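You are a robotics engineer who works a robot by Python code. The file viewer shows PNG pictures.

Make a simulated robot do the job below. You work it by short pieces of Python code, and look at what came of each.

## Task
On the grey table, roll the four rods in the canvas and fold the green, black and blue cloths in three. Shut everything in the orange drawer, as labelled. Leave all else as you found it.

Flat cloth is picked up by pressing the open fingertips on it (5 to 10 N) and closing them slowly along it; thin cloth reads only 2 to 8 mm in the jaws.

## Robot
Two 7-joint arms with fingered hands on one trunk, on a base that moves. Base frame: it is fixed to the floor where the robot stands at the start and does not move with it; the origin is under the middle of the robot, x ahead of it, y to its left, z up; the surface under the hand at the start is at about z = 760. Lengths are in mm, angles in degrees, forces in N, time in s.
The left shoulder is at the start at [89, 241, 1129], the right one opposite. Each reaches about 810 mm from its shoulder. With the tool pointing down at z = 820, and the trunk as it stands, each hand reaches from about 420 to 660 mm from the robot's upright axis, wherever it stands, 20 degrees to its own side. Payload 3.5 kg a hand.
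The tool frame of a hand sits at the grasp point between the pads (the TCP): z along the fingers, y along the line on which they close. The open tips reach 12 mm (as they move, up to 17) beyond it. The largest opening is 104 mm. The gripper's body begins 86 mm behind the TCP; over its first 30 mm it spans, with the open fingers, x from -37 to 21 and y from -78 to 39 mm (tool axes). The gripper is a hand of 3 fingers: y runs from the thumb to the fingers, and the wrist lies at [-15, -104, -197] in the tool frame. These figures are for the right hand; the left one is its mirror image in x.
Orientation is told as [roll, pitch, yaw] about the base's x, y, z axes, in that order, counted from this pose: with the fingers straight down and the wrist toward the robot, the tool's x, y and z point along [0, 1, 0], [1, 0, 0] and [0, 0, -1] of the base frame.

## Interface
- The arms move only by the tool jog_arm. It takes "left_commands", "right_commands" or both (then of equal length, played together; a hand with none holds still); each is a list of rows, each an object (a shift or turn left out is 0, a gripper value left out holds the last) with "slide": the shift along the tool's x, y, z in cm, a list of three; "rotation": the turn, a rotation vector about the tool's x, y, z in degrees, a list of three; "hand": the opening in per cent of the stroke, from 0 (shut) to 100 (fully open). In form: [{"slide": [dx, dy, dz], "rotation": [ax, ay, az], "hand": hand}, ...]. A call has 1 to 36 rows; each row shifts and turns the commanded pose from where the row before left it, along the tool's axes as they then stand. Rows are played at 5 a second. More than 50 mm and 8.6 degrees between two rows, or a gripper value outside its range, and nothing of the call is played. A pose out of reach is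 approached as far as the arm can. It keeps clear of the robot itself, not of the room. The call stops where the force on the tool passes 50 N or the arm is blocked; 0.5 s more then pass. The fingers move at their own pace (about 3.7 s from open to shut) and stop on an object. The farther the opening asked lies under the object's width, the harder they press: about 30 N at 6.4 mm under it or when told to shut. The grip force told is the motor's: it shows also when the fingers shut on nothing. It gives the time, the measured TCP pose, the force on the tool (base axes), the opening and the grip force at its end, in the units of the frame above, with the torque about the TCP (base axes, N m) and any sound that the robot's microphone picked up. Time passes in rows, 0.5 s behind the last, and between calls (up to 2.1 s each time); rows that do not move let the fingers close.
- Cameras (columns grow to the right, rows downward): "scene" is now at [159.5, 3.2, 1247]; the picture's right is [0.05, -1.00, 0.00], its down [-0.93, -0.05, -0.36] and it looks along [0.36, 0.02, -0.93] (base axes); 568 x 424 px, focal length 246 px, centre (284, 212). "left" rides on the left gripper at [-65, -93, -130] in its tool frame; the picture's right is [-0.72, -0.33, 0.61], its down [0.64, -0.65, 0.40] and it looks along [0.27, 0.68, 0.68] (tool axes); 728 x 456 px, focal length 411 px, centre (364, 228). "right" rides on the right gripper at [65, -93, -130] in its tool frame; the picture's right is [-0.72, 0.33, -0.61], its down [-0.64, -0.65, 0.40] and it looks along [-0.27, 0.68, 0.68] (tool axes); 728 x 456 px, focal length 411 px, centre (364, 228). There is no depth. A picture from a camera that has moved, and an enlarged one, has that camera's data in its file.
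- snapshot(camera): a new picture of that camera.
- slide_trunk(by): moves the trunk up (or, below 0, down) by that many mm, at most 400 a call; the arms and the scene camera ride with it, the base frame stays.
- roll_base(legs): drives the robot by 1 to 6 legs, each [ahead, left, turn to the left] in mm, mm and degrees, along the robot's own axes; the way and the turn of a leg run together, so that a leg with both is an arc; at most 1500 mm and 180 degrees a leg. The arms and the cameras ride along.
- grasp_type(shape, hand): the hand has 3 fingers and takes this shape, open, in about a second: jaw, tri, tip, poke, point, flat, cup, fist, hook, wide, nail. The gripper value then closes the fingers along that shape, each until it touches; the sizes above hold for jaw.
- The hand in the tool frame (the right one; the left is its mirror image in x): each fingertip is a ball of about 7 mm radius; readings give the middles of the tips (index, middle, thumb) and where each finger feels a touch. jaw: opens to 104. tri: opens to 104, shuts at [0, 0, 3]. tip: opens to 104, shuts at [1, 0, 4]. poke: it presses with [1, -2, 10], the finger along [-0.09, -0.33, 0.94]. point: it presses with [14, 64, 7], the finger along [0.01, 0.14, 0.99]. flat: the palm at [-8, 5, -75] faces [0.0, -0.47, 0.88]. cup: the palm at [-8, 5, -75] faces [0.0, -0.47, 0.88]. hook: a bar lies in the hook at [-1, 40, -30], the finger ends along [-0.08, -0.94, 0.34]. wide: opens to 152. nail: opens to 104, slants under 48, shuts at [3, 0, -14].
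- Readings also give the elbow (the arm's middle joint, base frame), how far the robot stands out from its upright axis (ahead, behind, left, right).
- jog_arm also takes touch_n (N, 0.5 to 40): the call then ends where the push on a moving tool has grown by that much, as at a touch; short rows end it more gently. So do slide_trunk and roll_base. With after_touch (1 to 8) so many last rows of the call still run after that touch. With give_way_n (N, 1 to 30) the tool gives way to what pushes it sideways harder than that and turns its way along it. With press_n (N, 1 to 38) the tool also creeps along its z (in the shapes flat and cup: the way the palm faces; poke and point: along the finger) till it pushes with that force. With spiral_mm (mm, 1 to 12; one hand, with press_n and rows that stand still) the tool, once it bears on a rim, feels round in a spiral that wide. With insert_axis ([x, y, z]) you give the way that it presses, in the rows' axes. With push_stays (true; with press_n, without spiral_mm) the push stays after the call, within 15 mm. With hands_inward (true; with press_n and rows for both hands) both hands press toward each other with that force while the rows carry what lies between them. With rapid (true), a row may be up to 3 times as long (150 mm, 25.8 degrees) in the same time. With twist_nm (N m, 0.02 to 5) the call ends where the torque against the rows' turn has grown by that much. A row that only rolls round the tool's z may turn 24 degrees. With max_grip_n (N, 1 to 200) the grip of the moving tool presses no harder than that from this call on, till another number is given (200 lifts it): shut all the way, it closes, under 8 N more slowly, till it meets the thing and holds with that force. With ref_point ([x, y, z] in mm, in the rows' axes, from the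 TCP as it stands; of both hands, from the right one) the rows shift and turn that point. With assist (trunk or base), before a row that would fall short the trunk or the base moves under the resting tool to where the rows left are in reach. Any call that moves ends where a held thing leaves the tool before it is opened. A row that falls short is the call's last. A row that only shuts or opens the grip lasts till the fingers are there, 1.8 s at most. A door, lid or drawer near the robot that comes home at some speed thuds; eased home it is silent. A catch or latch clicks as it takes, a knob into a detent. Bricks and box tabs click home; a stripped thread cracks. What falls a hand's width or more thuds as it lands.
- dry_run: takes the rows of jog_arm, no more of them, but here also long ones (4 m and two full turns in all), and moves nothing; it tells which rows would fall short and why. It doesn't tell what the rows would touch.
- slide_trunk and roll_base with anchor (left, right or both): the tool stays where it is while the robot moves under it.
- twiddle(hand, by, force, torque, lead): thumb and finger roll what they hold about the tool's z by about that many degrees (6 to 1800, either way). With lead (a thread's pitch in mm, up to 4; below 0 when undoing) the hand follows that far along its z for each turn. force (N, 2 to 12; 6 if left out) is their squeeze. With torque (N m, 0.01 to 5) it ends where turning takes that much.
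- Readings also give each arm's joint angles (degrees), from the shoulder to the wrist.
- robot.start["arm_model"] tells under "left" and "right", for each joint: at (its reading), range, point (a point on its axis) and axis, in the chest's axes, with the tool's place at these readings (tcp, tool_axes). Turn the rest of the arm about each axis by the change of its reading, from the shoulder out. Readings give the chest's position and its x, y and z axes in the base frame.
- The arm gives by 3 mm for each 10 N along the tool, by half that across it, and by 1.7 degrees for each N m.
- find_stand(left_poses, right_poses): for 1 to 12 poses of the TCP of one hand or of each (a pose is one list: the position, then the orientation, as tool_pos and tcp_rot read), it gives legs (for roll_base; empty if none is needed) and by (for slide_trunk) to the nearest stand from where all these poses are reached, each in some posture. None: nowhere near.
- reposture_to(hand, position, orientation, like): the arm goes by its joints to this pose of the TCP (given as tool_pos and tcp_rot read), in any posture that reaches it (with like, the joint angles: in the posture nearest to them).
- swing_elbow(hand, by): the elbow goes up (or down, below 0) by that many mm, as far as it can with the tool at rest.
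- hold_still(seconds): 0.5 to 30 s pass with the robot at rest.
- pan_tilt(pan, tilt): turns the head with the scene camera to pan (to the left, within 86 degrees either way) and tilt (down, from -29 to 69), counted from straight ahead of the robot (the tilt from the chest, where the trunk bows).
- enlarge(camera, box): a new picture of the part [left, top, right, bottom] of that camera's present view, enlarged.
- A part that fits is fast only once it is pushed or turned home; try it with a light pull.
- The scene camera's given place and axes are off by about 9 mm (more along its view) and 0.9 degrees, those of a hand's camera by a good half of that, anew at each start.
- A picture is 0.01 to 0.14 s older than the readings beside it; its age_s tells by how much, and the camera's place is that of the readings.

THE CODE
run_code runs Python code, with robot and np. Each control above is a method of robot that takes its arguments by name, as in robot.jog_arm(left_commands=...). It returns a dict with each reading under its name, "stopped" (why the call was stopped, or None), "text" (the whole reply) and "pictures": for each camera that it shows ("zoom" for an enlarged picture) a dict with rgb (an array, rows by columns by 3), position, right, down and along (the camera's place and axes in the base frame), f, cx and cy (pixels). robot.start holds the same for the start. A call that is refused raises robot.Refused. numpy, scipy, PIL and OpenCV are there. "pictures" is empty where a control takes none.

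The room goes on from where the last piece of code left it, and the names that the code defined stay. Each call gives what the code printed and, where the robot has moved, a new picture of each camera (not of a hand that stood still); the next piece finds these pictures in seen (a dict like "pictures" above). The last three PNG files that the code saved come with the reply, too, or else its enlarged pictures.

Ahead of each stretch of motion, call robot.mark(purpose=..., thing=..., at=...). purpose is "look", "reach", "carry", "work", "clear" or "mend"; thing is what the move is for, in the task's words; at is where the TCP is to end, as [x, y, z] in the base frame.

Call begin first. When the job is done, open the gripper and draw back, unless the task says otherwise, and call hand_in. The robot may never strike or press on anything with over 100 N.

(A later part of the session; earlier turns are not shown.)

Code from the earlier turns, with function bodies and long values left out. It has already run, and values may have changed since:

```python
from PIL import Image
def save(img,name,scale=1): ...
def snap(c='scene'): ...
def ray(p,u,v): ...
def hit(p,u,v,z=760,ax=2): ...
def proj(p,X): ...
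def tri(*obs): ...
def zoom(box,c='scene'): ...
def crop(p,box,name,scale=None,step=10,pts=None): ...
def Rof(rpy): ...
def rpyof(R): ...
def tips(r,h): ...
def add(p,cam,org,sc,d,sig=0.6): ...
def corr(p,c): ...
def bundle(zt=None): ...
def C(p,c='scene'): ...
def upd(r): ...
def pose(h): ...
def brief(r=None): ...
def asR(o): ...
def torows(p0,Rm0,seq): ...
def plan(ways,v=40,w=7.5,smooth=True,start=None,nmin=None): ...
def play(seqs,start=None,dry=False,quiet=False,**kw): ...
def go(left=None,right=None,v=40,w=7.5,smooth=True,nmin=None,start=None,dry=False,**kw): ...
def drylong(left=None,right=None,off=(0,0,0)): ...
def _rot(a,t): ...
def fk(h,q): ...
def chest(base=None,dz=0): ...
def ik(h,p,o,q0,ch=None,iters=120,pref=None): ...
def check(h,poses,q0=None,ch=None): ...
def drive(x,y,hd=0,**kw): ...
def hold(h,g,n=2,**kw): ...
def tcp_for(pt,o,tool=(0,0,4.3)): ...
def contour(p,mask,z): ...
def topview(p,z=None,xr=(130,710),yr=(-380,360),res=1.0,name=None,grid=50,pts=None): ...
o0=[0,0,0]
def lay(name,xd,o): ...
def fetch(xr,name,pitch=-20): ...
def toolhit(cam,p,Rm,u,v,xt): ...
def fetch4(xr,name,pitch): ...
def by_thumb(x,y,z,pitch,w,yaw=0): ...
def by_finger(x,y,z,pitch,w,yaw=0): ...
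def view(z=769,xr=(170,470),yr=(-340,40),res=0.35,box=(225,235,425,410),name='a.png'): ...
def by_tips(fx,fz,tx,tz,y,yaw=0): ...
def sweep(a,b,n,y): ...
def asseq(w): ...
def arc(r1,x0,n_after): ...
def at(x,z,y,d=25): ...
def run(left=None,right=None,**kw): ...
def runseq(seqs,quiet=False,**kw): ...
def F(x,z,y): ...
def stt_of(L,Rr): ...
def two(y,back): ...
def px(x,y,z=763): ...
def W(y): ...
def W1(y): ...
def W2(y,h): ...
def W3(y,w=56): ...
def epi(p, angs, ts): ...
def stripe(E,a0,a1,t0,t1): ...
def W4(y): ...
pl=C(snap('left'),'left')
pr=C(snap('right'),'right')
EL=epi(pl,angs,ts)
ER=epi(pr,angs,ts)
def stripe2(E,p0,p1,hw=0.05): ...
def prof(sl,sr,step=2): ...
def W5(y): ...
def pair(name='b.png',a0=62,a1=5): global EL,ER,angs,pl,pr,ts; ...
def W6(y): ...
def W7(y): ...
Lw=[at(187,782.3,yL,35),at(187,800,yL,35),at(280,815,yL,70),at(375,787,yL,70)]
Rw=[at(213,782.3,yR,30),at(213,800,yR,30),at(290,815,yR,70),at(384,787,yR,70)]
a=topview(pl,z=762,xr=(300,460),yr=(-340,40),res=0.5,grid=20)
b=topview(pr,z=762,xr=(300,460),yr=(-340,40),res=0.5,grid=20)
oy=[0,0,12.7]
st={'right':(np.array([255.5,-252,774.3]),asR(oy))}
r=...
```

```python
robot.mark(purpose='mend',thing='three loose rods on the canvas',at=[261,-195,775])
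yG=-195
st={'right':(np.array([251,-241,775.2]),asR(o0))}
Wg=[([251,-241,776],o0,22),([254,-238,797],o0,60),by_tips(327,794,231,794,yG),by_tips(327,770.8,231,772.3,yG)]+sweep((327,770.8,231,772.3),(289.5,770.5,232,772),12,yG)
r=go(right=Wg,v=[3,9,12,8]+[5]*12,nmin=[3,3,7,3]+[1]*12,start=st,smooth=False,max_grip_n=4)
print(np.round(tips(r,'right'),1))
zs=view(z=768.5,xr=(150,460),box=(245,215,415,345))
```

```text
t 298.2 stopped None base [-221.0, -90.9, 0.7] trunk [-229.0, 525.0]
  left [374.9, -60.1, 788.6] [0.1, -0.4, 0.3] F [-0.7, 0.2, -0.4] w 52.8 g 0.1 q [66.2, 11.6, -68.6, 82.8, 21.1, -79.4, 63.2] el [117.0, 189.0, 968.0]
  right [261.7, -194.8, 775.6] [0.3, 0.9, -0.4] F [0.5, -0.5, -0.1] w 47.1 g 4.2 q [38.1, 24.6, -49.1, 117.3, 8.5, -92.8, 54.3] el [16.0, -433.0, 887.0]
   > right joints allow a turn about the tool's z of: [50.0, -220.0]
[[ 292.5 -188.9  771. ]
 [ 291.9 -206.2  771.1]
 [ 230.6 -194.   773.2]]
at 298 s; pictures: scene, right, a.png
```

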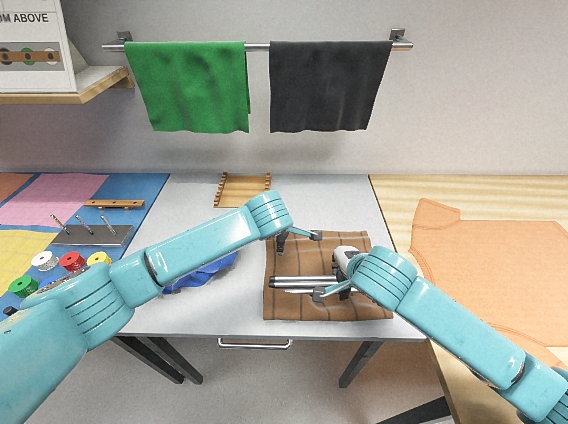

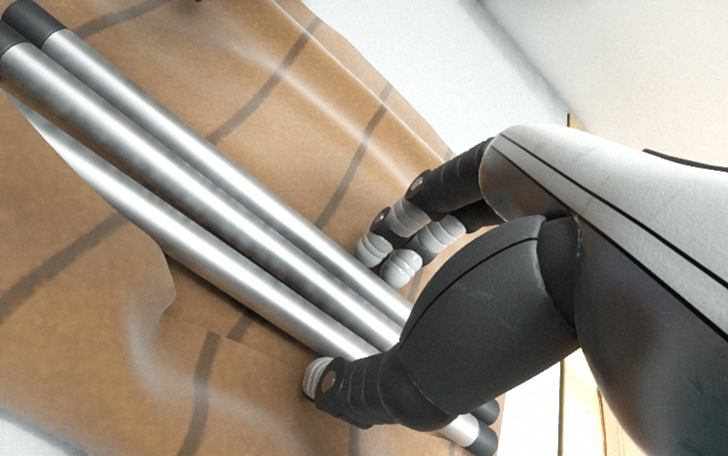

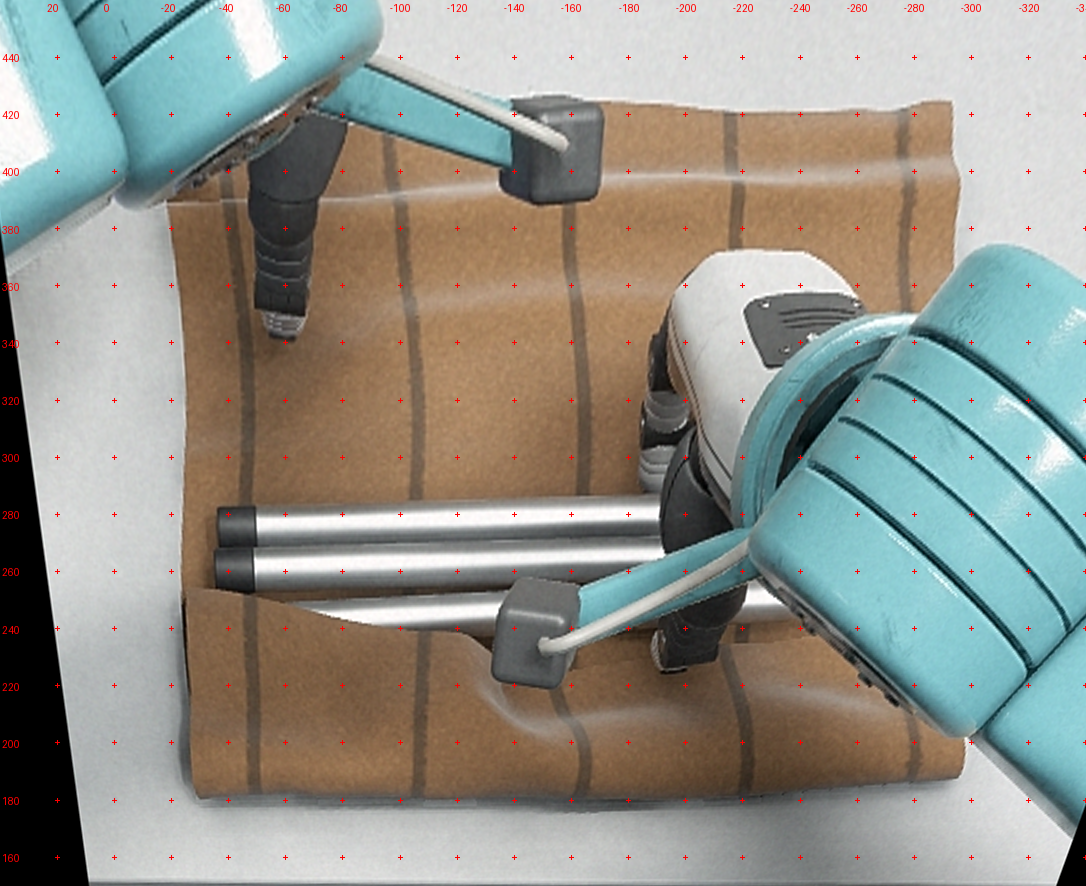

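```python
robot.mark(purpose='reach',thing='canvas fold with the first rod',at=[191,-157,773])
yL,yR=-64,-251
Rw=[([261.5,-195,777],o0,52),([258,-198,800],o0,52),by_tips(245,803,187,803,yR),by_tips(229,796,174,795,yR),by_tips(229,772.8,174,769.5,yR)]+sweep((229,772.8,174,769.5),(212,771,176,768.2),4,yR)
Lw=[([375,-58,795],o0,52),([372,-50,812],o0,45),by_tips(250,805,200,805,-55),by_tips(218,796,170,795,yL),by_tips(218,772.8,170,769.5,yL)]+sweep((218,772.8,170,769.5),(208.5,771,172.5,768.2),4,yL)
go(left=Lw,right=Rw,v=[4,10,28,18,8]+[5]*4,nmin=[1,2,3,2,3]+[1]*4,dry=True)
r=run(left=Lw,right=Rw,v=[4,10,28,18,8]+[5]*4,nmin=[1,2,3,2,3]+[1]*4,smooth=False,max_grip_n=10)
for h in('left','right'): print(h,np.round(tips(r,h),1))
zs=view(z=768.5,xr=(150,460),box=(245,215,415,345));pair()
```

```text
19 rows: every row is in reach
left fingertips at the last pose, as now bent (base frame): [[225.0, -70.0, 773.0], [225.0, -53.0, 773.0], [155.0, -63.0, 768.0]]
right fingertips at the last pose, as now bent (base frame): [[225.0, -245.0, 772.0], [226.0, -262.0, 772.0], [163.0, -251.0, 767.0]]
t 302.5 stopped None base [-221.0, -90.9, 0.7] trunk [-229.0, 525.0]
  left [190.7, -63.4, 774.3] [-0.1, -5.1, -0.2] F [0.0, 0.3, 1.1] w 21.5 g 8.1 q [52.0, 19.5, -81.4, 121.8, 1.9, -101.8, 81.8] el [59.0, 228.0, 912.0]
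  right [193.9, -251.0, 773.3] [0.0, -5.2, 0.2] F [-0.4, -0.1, 1.7] w 23.8 g 10.1 q [23.5, 40.0, -48.3, 135.6, 0.0, -87.6, 59.7] el [-58.0, -506.0, 896.0]
   > left_touch: [-, -, [-0.6, -4.9, 4.5]]
   > right_touch: [-, -, [4.1, -21.4, 12.2]]
   > left joints allow a turn about the tool's z of: [270.0, -20.0]
   > right joints allow a turn about the tool's z of: [60.0, -290.0]
left [[207.7 -69.8 773.3]
 [207.8 -53.3 772.8]
 [179.2 -64.  772.3]]
right [[ 212.4 -245.2  771. ]
 [ 211.2 -262.5  770.9]
 [ 176.2 -251.8  769.7]]
[  93.9 -126.2  897.2] [  90.8 -185.9  893.4]
at 303 s; pictures: scene, right, left, a.png, b.png
```

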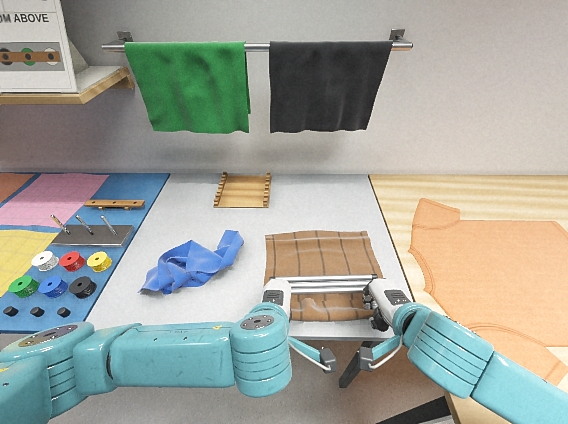

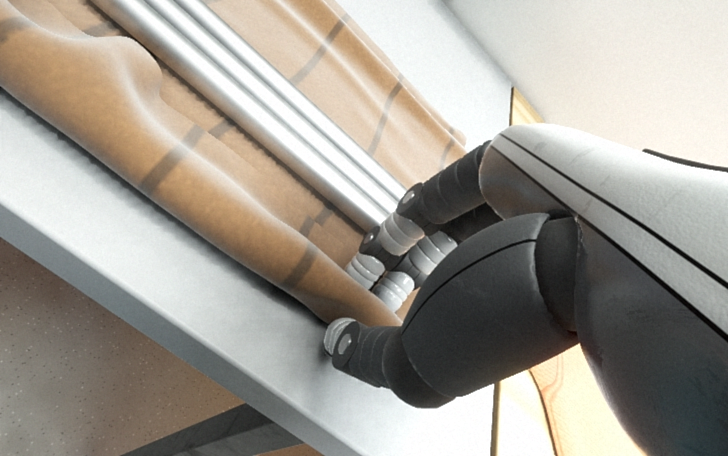

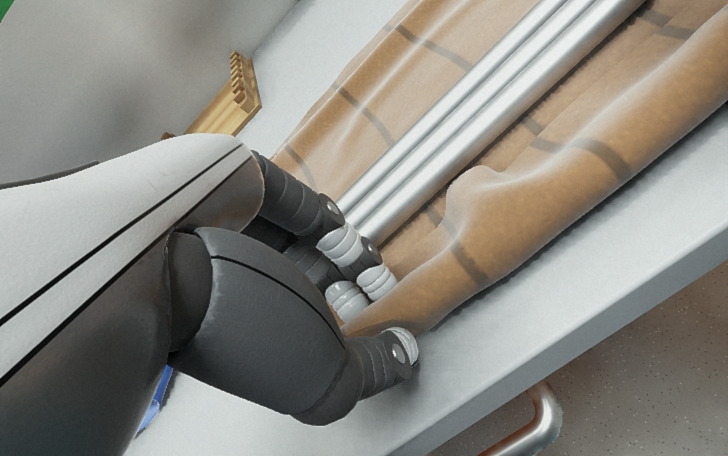

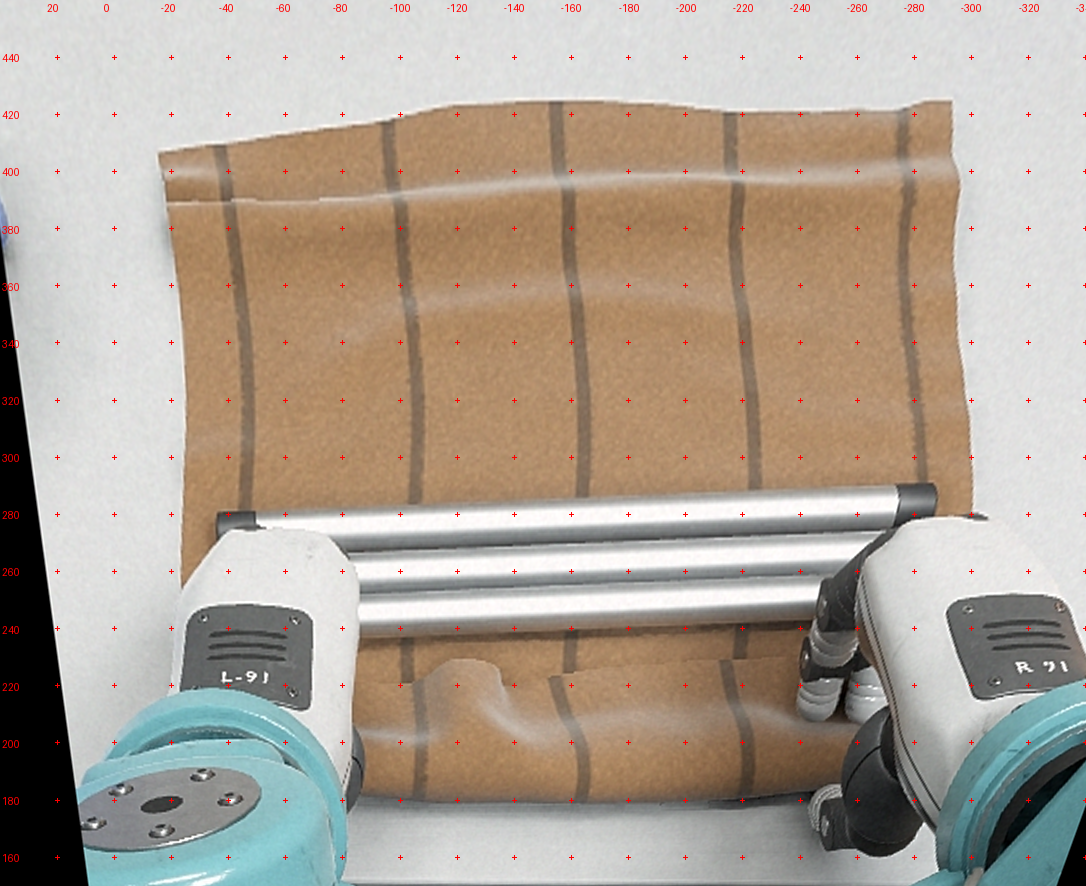

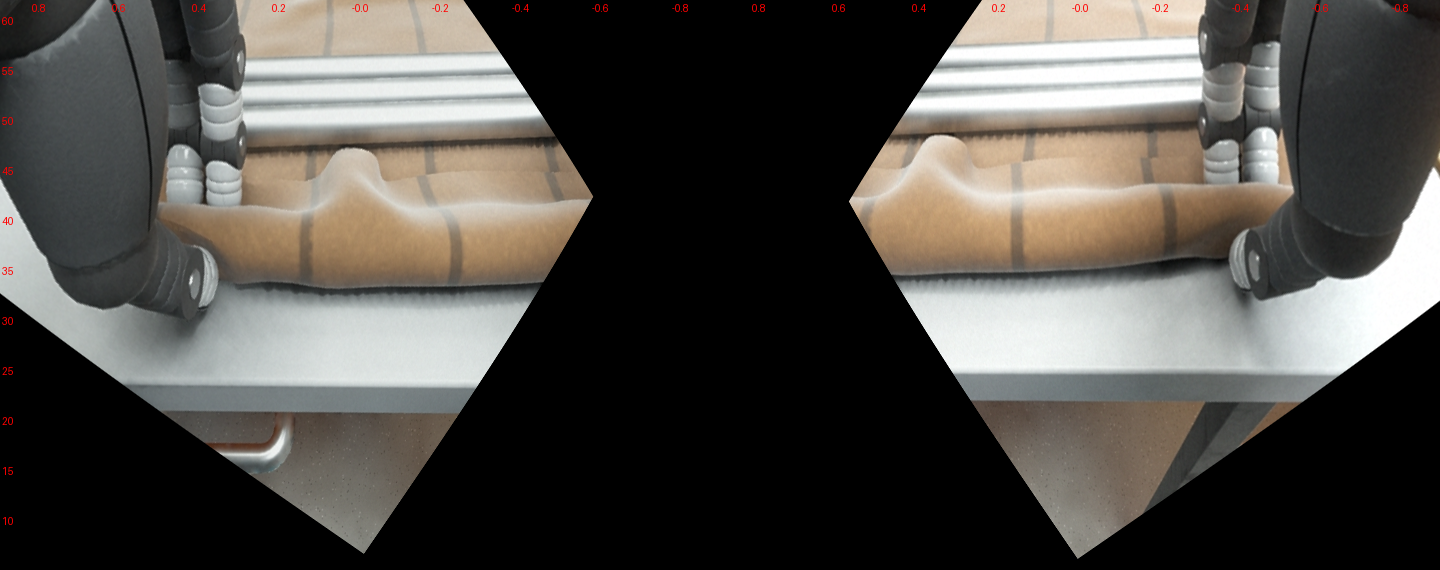

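```python
robot.mark(purpose='work',thing='canvas fold with the first rod',at=[196,-157,795])
pL,pR=pose('left')[0],pose('right')[0]
Lw=[(pL+[0,0,-0.3],[0,-5,0],8),(pL+[1,0,6],[0,-4,0],8),(pL+[5,0,20],[0,-2,0],8)]
Rw=[(pR+[0,0,0],[0,-5,0],8),(pR+[1,0,6],[0,-4,0],8),(pR+[5,0,21],[0,-2,0],8)]
r=run(left=Lw,right=Rw,v=[3,3,6],nmin=[5,2,2],smooth=False,max_grip_n=10)
for h in('left','right'): print(h,np.round(tips(r,h),1))
zs=view(z=768.5,xr=(150,460),box=(245,215,415,345));pair()
```

```text
t 305.2 stopped None base [-221.0, -90.9, 0.7] trunk [-229.0, 525.0]
  left [195.6, -63.3, 793.7] [-0.1, -2.3, -0.1] F [-0.6, 0.1, -0.5] w 11.8 g 9.9 q [54.7, 18.8, -78.0, 122.6, 8.4, -104.4, 80.3] el [71.0, 224.0, 922.1]
  right [199.0, -250.8, 794.0] [-0.1, -2.4, -0.1] F [0.2, -0.1, -0.5] w 9.9 g 9.2 q [27.6, 38.4, -45.8, 136.7, 6.7, -93.7, 57.4] el [-39.0, -499.0, 898.0]
   > left joints allow a turn about the tool's z of: [260.0, -10.0]
   > right joints allow a turn about the tool's z of: [50.0, -260.0]
left [[204.3 -69.  791.1]
 [208.1 -51.9 792.1]
 [189.2 -64.5 793.2]]
right [[ 207.2 -244.4  790.9]
 [ 207.2 -261.6  791.5]
 [ 193.7 -249.9  793.7]]
[ 104.8 -125.9  921.1] [ 102.  -184.9  918.6]
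at 306 s; pictures: scene, right, left, a.png, b.png
```

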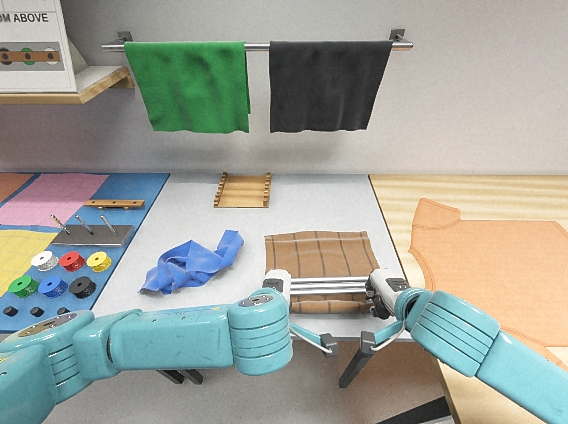

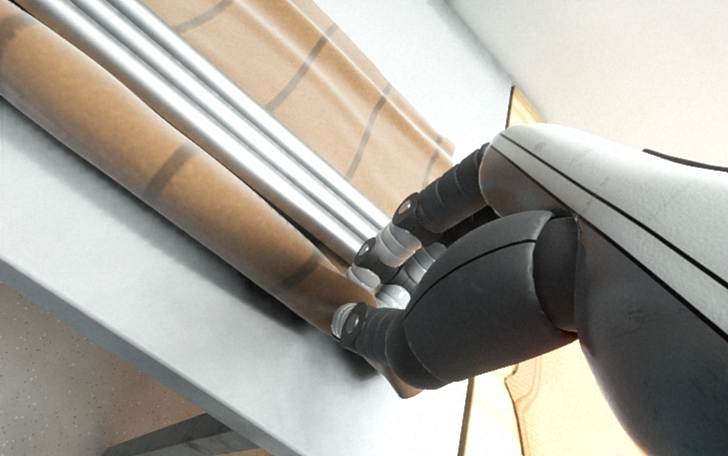

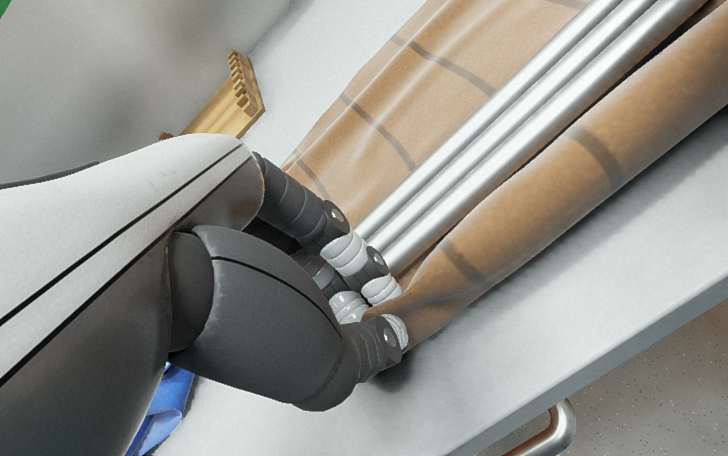

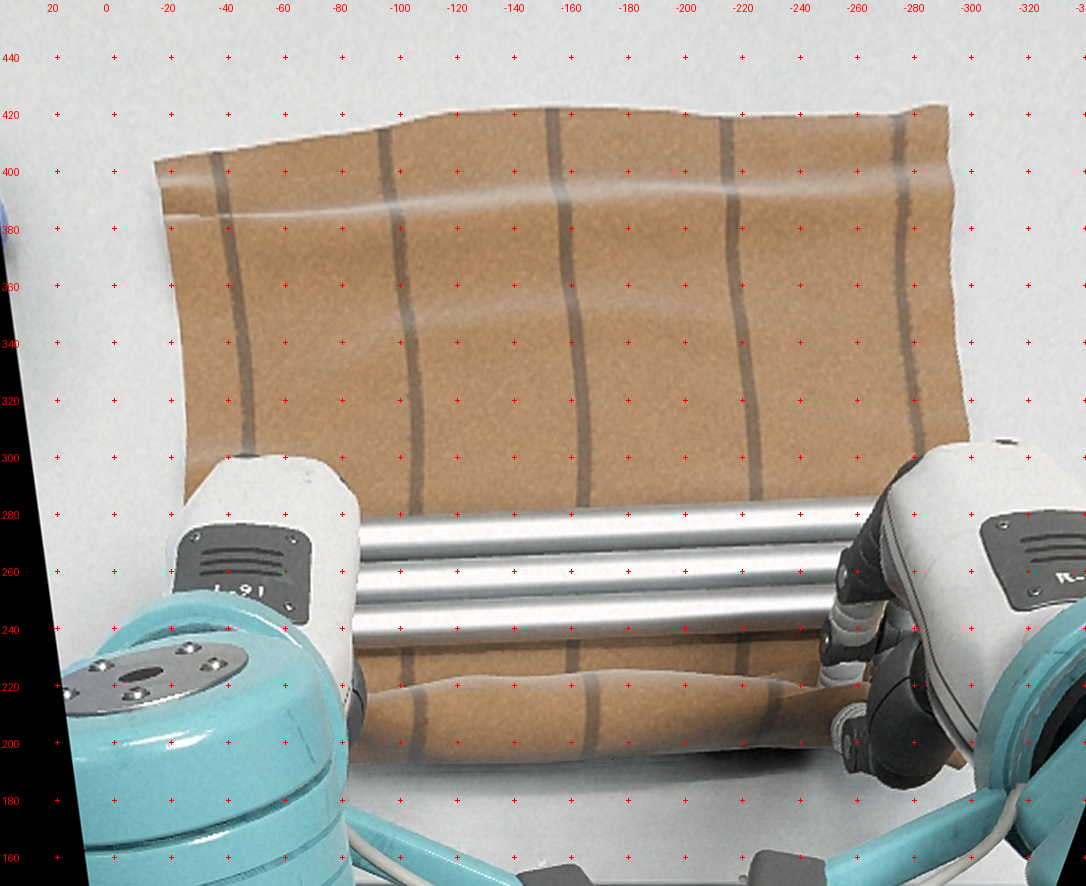

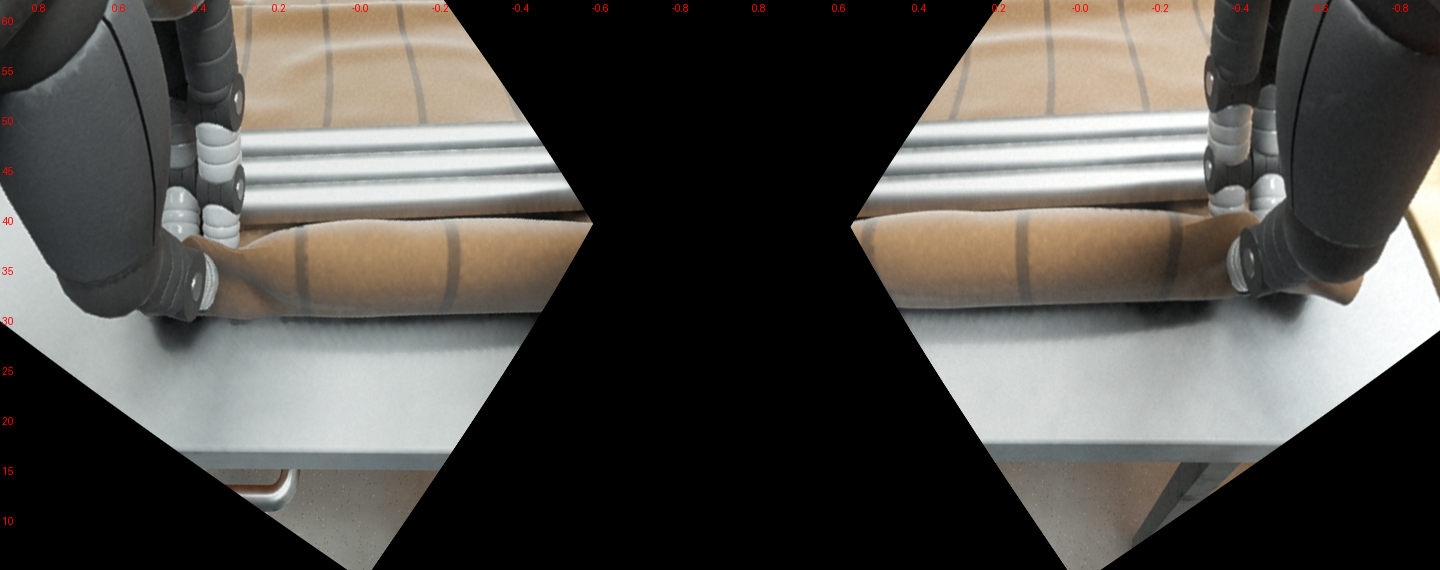

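```python
def P(x,z,p,y,g=None,yaw=0): return (tcp_for([x,y,z],[0,p,yaw],(0,0,3.2)),[0,p,yaw],g)
path=[(225,812,-20),(275,812,-35),(299,803,-35),(307,795,-20),(316,794,15),(326,785,45),(332,777,55)]
drylong(left=[P(x-3,z,p,yL)[:2] for x,z,p in path],right=[P(x+3,z,p,yR)[:2] for x,z,p in path])
```

```text
left hand would fall short: row 7 (row 7: the arm is stretched; short by 10.0 mm and 9.0 degrees; the last pose is in reach with the trunk moved by -200.0 mm; with assist the robot looks for a place from which the rows are in reach)
left fingertips at the last pose, as now bent (base frame): [[335.0, -70.0, 770.0], [336.0, -53.0, 769.0], [328.0, -64.0, 782.0]]
right fingertips at the last pose, as now bent (base frame): [[340.0, -244.0, 770.0], [339.0, -262.0, 770.0], [331.0, -251.0, 784.0]]
at 306 s; pictures: scene
```

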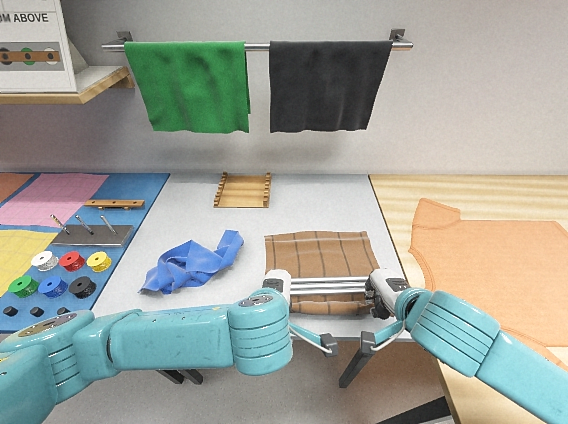

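```python
robot.mark(purpose='work',thing='canvas over the four rods',at=[255,-157,815])
path=[(206,806,-12),(228,813,-22),(255,813,-32)]
r=run(left=[P(x-2,z,p,yL,5) for x,z,p in path],right=[P(x+2,z,p,yR,5) for x,z,p in path],v=6,w=5,max_grip_n=10)
for h in('left','right'): print(h,np.round(tips(r,h),1))
zs=view(z=768.5,xr=(150,460),box=(245,215,415,345));pair(a0=85,a1=28)
```

```text
t 309.1 stopped None base [-221.0, -90.9, 0.7] trunk [-229.0, 525.0]
  left [251.3, -63.7, 816.3] [0.3, -32.0, 0.0] F [-0.6, 1.3, -1.0] w 1.7 g 0.9 q [57.0, 19.9, -92.4, 118.8, -24.1, -98.7, 88.1] el [73.0, 230.0, 926.0]
  right [254.8, -250.5, 816.2] [0.1, -31.8, 0.1] F [0.0, -0.1, -0.9] w 4.0 g 0.0 q [20.6, 41.1, -51.5, 132.6, -29.4, -71.3, 68.8] el [-71.0, -510.0, 895.0]
   > left joints allow a turn about the tool's z of: [120.0, -60.0]
   > right joints allow a turn about the tool's z of: [90.0, -310.0]
left [[259.  -69.7 817. ]
 [261.6 -52.5 818.5]
 [245.6 -63.8 809.2]]
right [[ 265.9 -244.5  818.2]
 [ 265.4 -261.8  819. ]
 [ 247.9 -250.1  808.7]]
[ 109.9 -127.3  882.1] [ 108.9 -185.5  877.9]
at 309 s; pictures: scene, right, left, a.png, b.png
```

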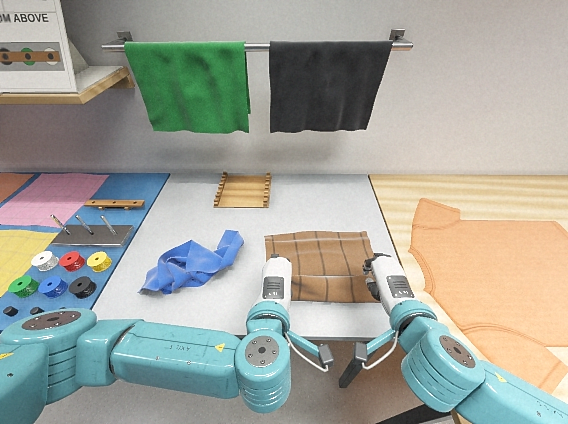

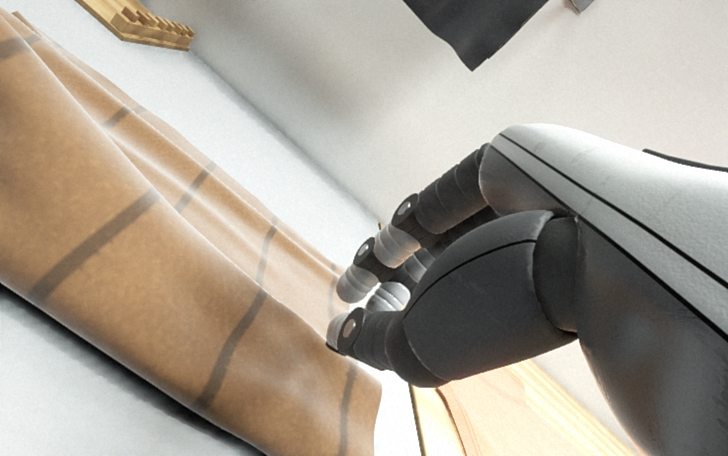

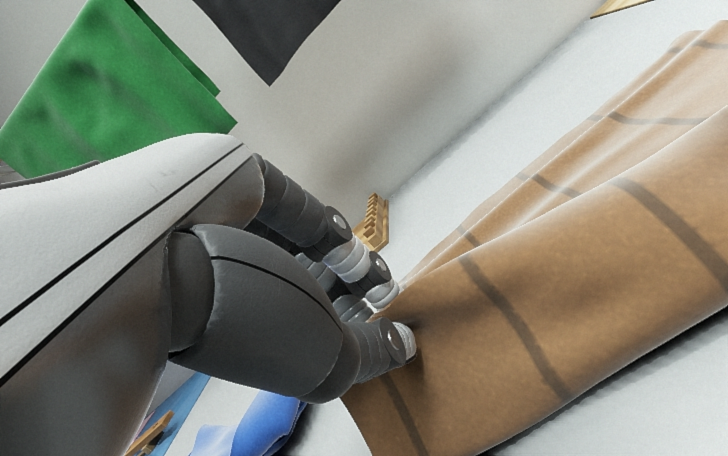

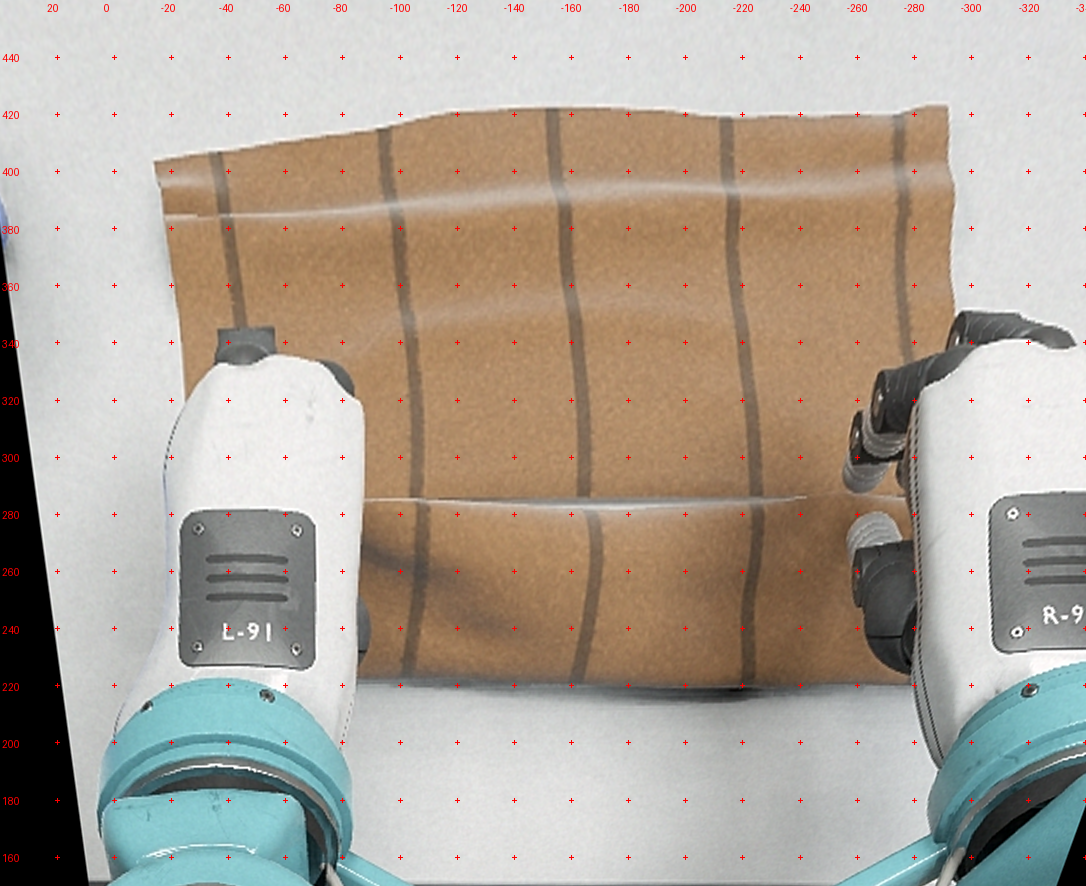

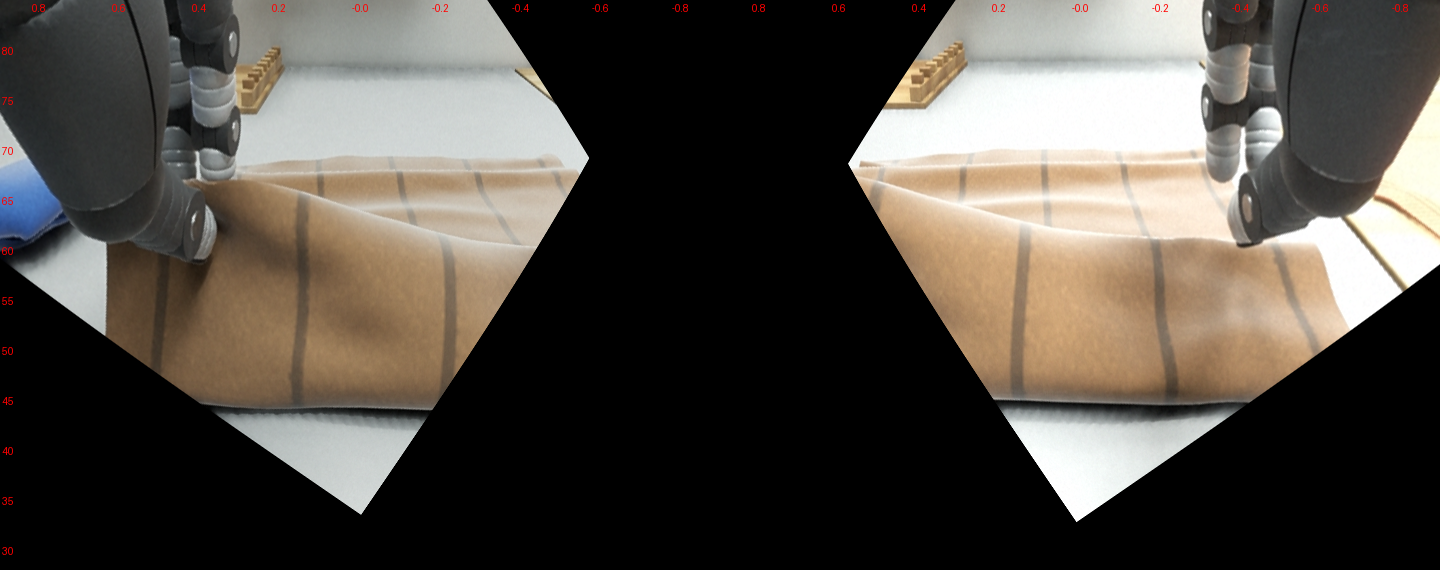

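```python
prof(stripe2(EL,(45,-0.225),(61,-0.215)),stripe2(ER,(45.5,0.155),(62.2,0.135)))
prof(stripe2(EL,(45,0.16),(65.5,0.145)),stripe2(ER,(58,0.54),(66,0.5),0.04))
z1=zoom([280,262,390,312]);Image.fromarray(z1['rgb']).resize((1136,848),Image.BICUBIC).save('a.png')
z2=zoom([250,240,450,456],'left');Image.fromarray(z2['rgb']).save('b.png')
z3=zoom([230,260,430,456],'right');Image.fromarray(z3['rgb']).save('c.png')
```

```text
[ 221.1 -161.1  770.9] [ 218.9 -161.8  776.8] [ 216.7 -162.6  782.5] [ 214.5 -163.5  787.9] [ 212.9 -164.4  792.5] [ 227.9 -161.6  783.1] [ 230.  -161.8  784.8] [ 231.3 -162.1  787.3] [ 233.7 -162.3  788.8] [ 235.9 -162.3  790.5] [ 238.3 -162.6  792.2] [ 240.3 -162.7  794.1] [ 243.1 -162.9  795.6] [ 245.4 -162.9  797.4] [ 248.4 -163.   798.9] [ 252.2 -162.8  799.9] 
code99:7: RuntimeWarning: invalid value encountered in scalar divide
  out.append((a,(ts[m]*wt).sum()/wt.sum()))
[ 173.6 -113.1  818.4] [ 174.7 -113.   819.5] [ 175.8 -112.9  820.7] [ 176.8 -113.   821.8] [ 177.9 -113.1  823. ] [ 178.9 -113.4  824.2] [ 179.9 -113.7  825.4] [ 180.8 -113.9  826.7] [ 181.8 -114.1  827.9] [ 182.7 -114.4  829.2] [ 183.7 -114.4  830.4] [ 184.5 -114.3  831.7] [ 185.4 -114.5  833.1] [ 191.1 -113.5  831.3] [ 246.6 -104.1  799.9] [ 252.4 -103.4  799.8] [ 252.1 -103.3  803.3] [ 249.4 -103.8  807.9] [ 244.9 -105.2  813.3] [ 243.8 -105.5  816.8] [ 244.1 -106.   819.5]
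at 309 s; pictures: a.png, b.png, c.png
```

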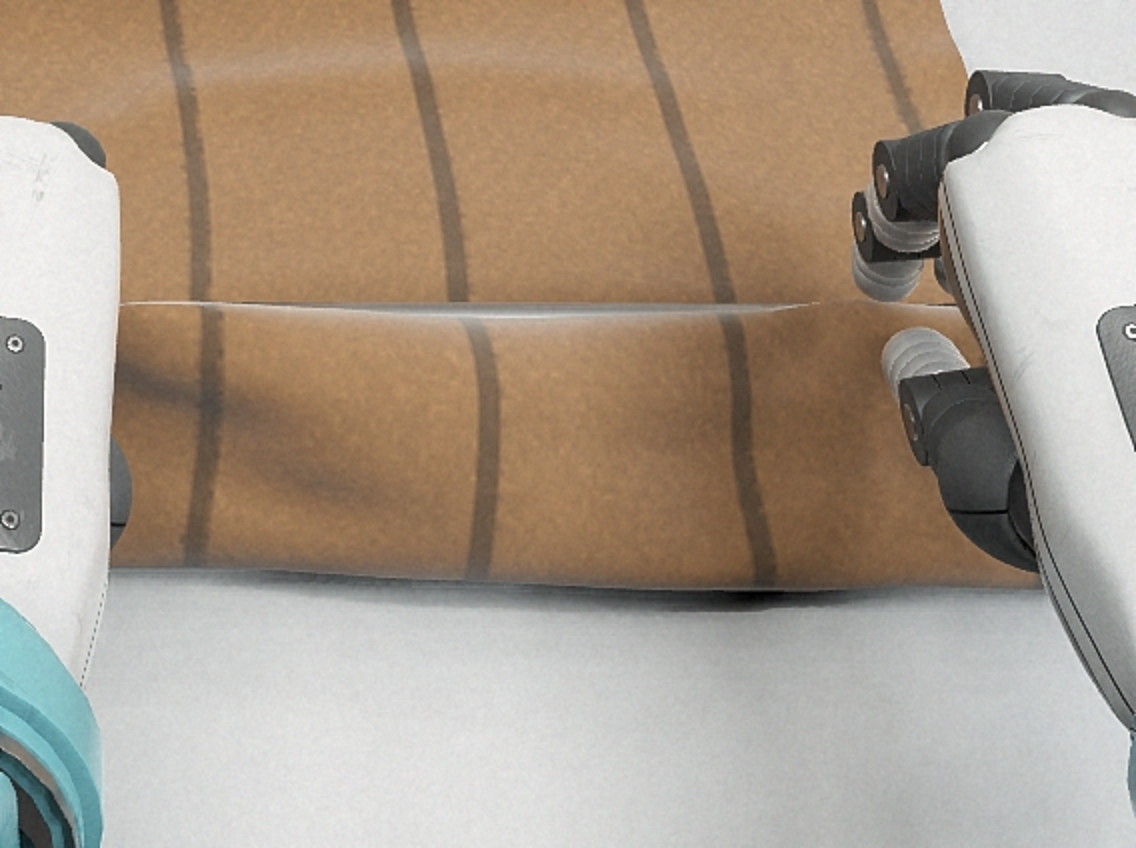

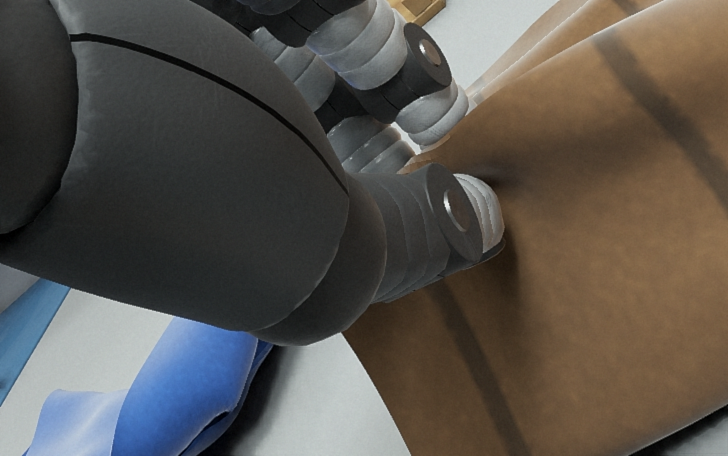

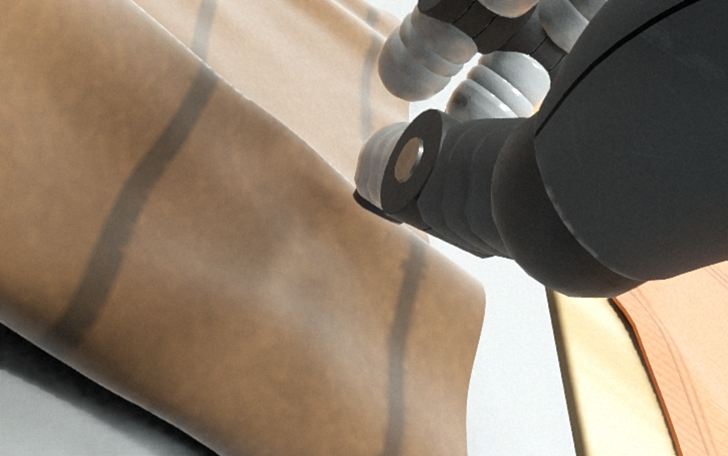

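```python
robot.mark(purpose='mend',thing='canvas fold',at=[240,-157,828])
pL,RL=pose('left')
Lw=[(pL,[0,-32,0],0),P(238,826,-36,yL,0)]
Rw=[P(260,826,-24,yR,30),P(258,835,-15,yR,30)]
r=run(left=Lw,right=Rw,v=[6,6],w=5,nmin=[3,4],max_grip_n=10)
for h in('left','right'): print(h,np.round(tips(r,h),1))
zs=view(z=800,xr=(150,460),box=(245,215,415,345));pair(a0=80,a1=22)
```

```text
t 311.1 stopped None base [-221.0, -90.9, 0.7] trunk [-229.0, 525.0]
  left [236.3, -64.1, 828.4] [-0.3, -35.8, 0.0] F [0.6, 1.3, -1.3] w 0.4 g 10.1 q [56.0, 20.0, -94.8, 121.8, -30.1, -101.6, 88.1] el [69.0, 230.0, 922.0]
  right [257.4, -251.5, 837.6] [-0.1, -15.0, 0.2] F [-0.2, 0.1, -0.3] w 27.4 g 0.0 q [33.0, 38.6, -46.0, 134.8, 0.7, -87.8, 57.2] el [-18.0, -500.0, 908.0]
   > left joints allow a turn about the tool's z of: [130.0, -60.0]
   > right joints allow a turn about the tool's z of: [70.0, -270.0]
left [[243.2 -69.6 828.6]
 [243.4 -53.3 829.1]
 [232.2 -63.9 823.3]]
right [[ 278.9 -245.3  839.1]
 [ 279.8 -262.4  839.8]
 [ 236.8 -251.7  829.1]]
[  90.5 -126.6  885.4] [ 135.4 -186.2  938.3]
at 311 s; pictures: scene, right, left, a.png, b.png
```

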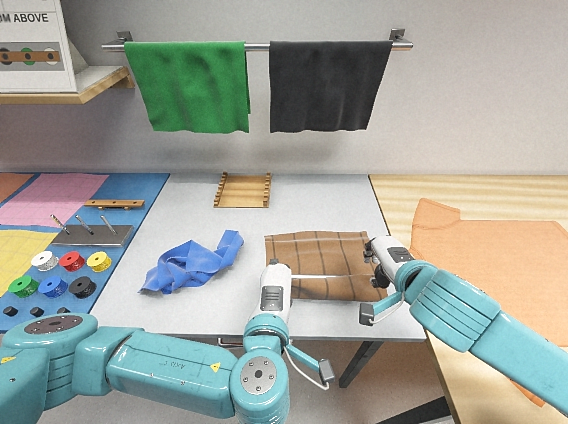

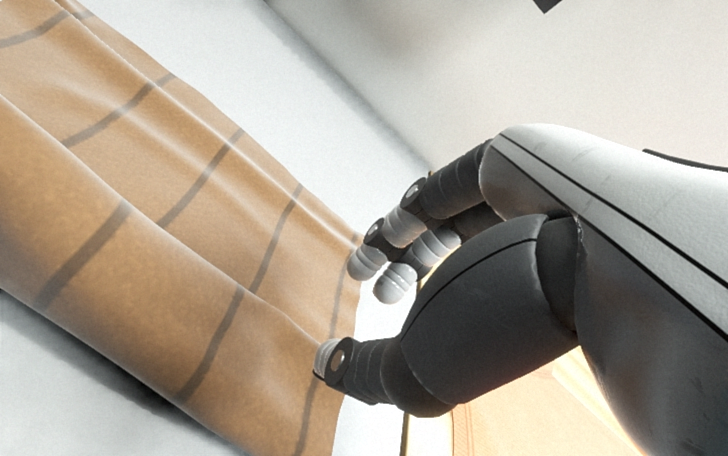

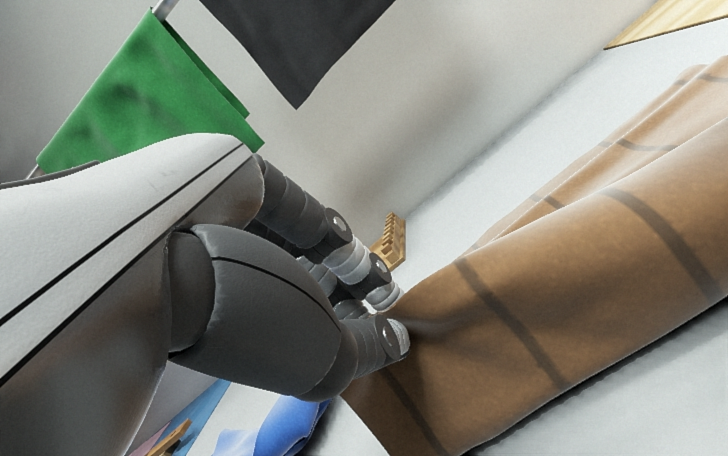

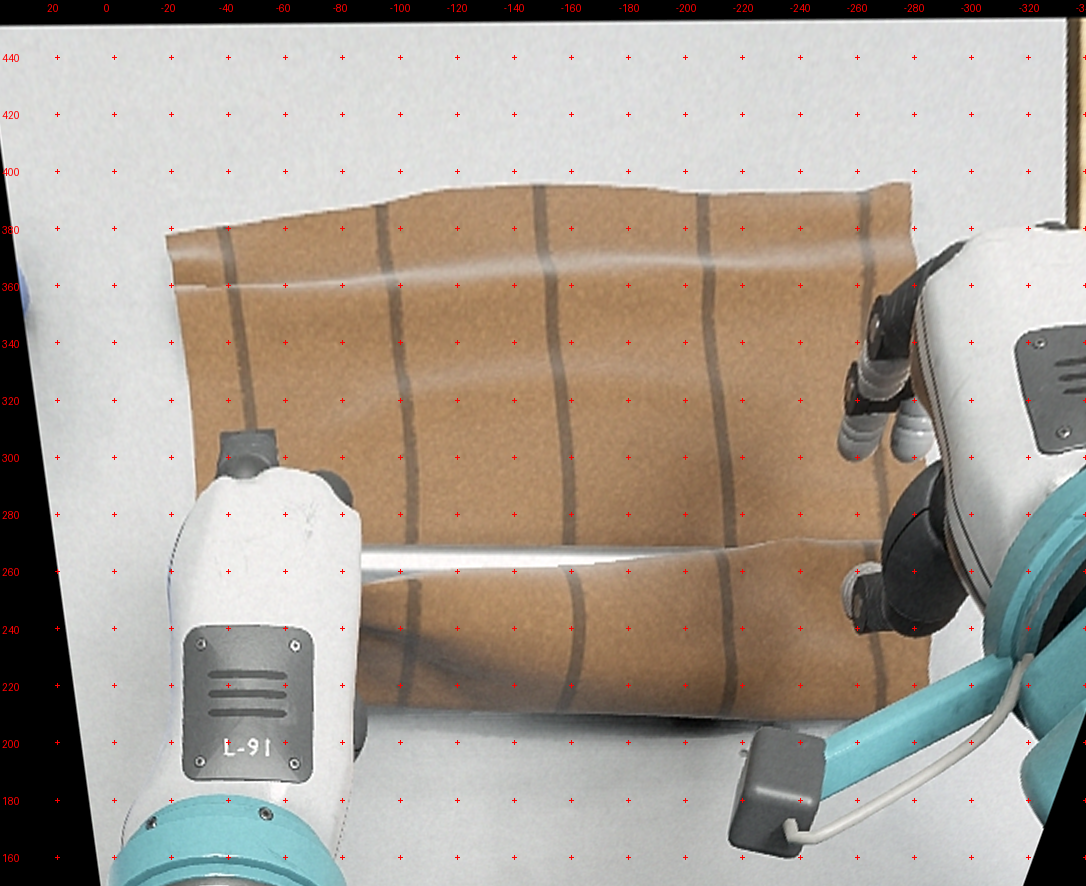

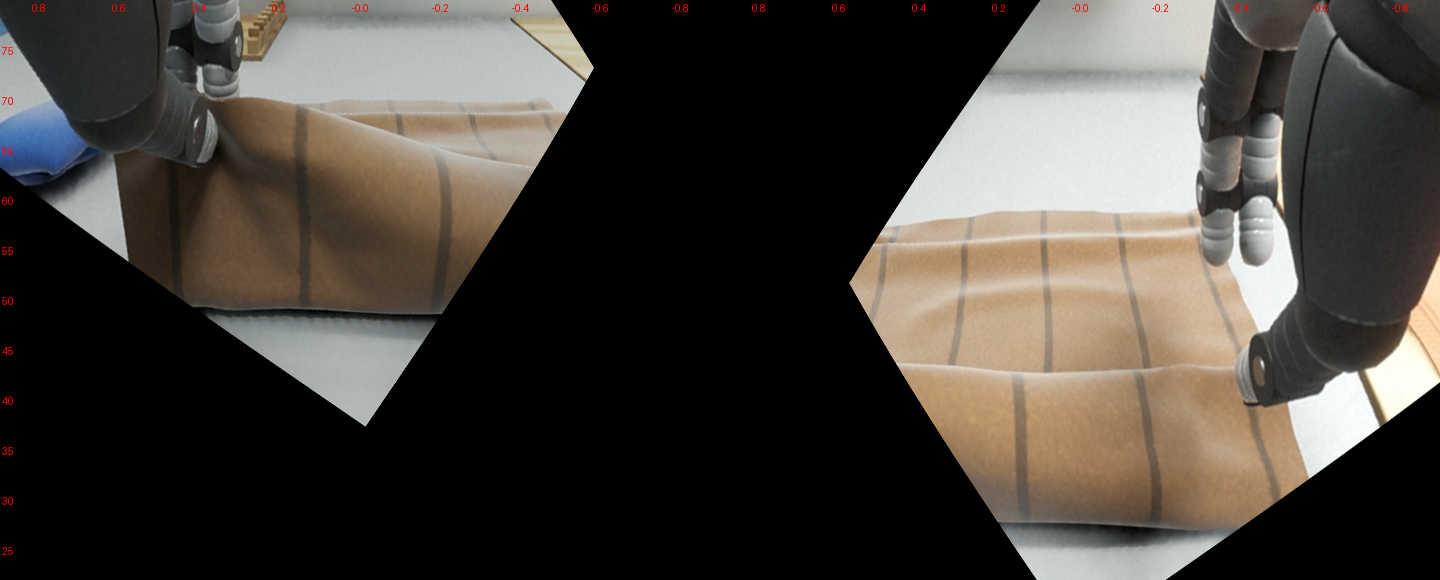

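```python
robot.mark(purpose='mend',thing='canvas fold',at=[286,-247,788])
yR=-247
Rw=[by_tips(301,800,264,810,yR),by_tips(299,772.5,263,786,yR)]+sweep((299,772.5,263,786),(296,776,278,787.5),4,yR)
r=run(right=Rw,v=[14,8]+[5]*4,w=7,nmin=[3,3]+[1]*4,smooth=False,max_grip_n=10)
print(np.round(tips(r,'right'),1))
z1=zoom([335,250,405,310]);Image.fromarray(z1['rgb']).resize((1136,848),Image.BICUBIC).save('a.png')
z3=zoom([260,220,460,400],'right');Image.fromarray(z3['rgb']).save('c.png')
```

```text
t 314.0 stopped None base [-221.0, -90.9, 0.7] trunk [-229.0, 525.0]
  left [236.6, -64.0, 828.3] [-0.3, -35.8, 0.0] F [-0.1, 0.9, -0.5] w 0.4 g 10.1 q [56.0, 20.0, -94.8, 121.7, -30.0, -101.6, 88.1] el [69.0, 230.0, 922.0]
  right [289.2, -247.2, 785.0] [0.0, 31.0, -0.1] F [-0.7, 0.1, 0.4] w 10.3 g 4.6 q [53.8, 21.3, -40.1, 89.0, 38.9, -104.9, 38.6] el [81.0, -419.0, 934.0]
   > right joints allow a turn about the tool's z of: [90.0, -90.0]
[[ 296.  -241.6  777.4]
 [ 298.7 -258.1  774.7]
 [ 278.1 -247.5  788.4]]
at 314 s; pictures: scene, right, a.png, c.png
```

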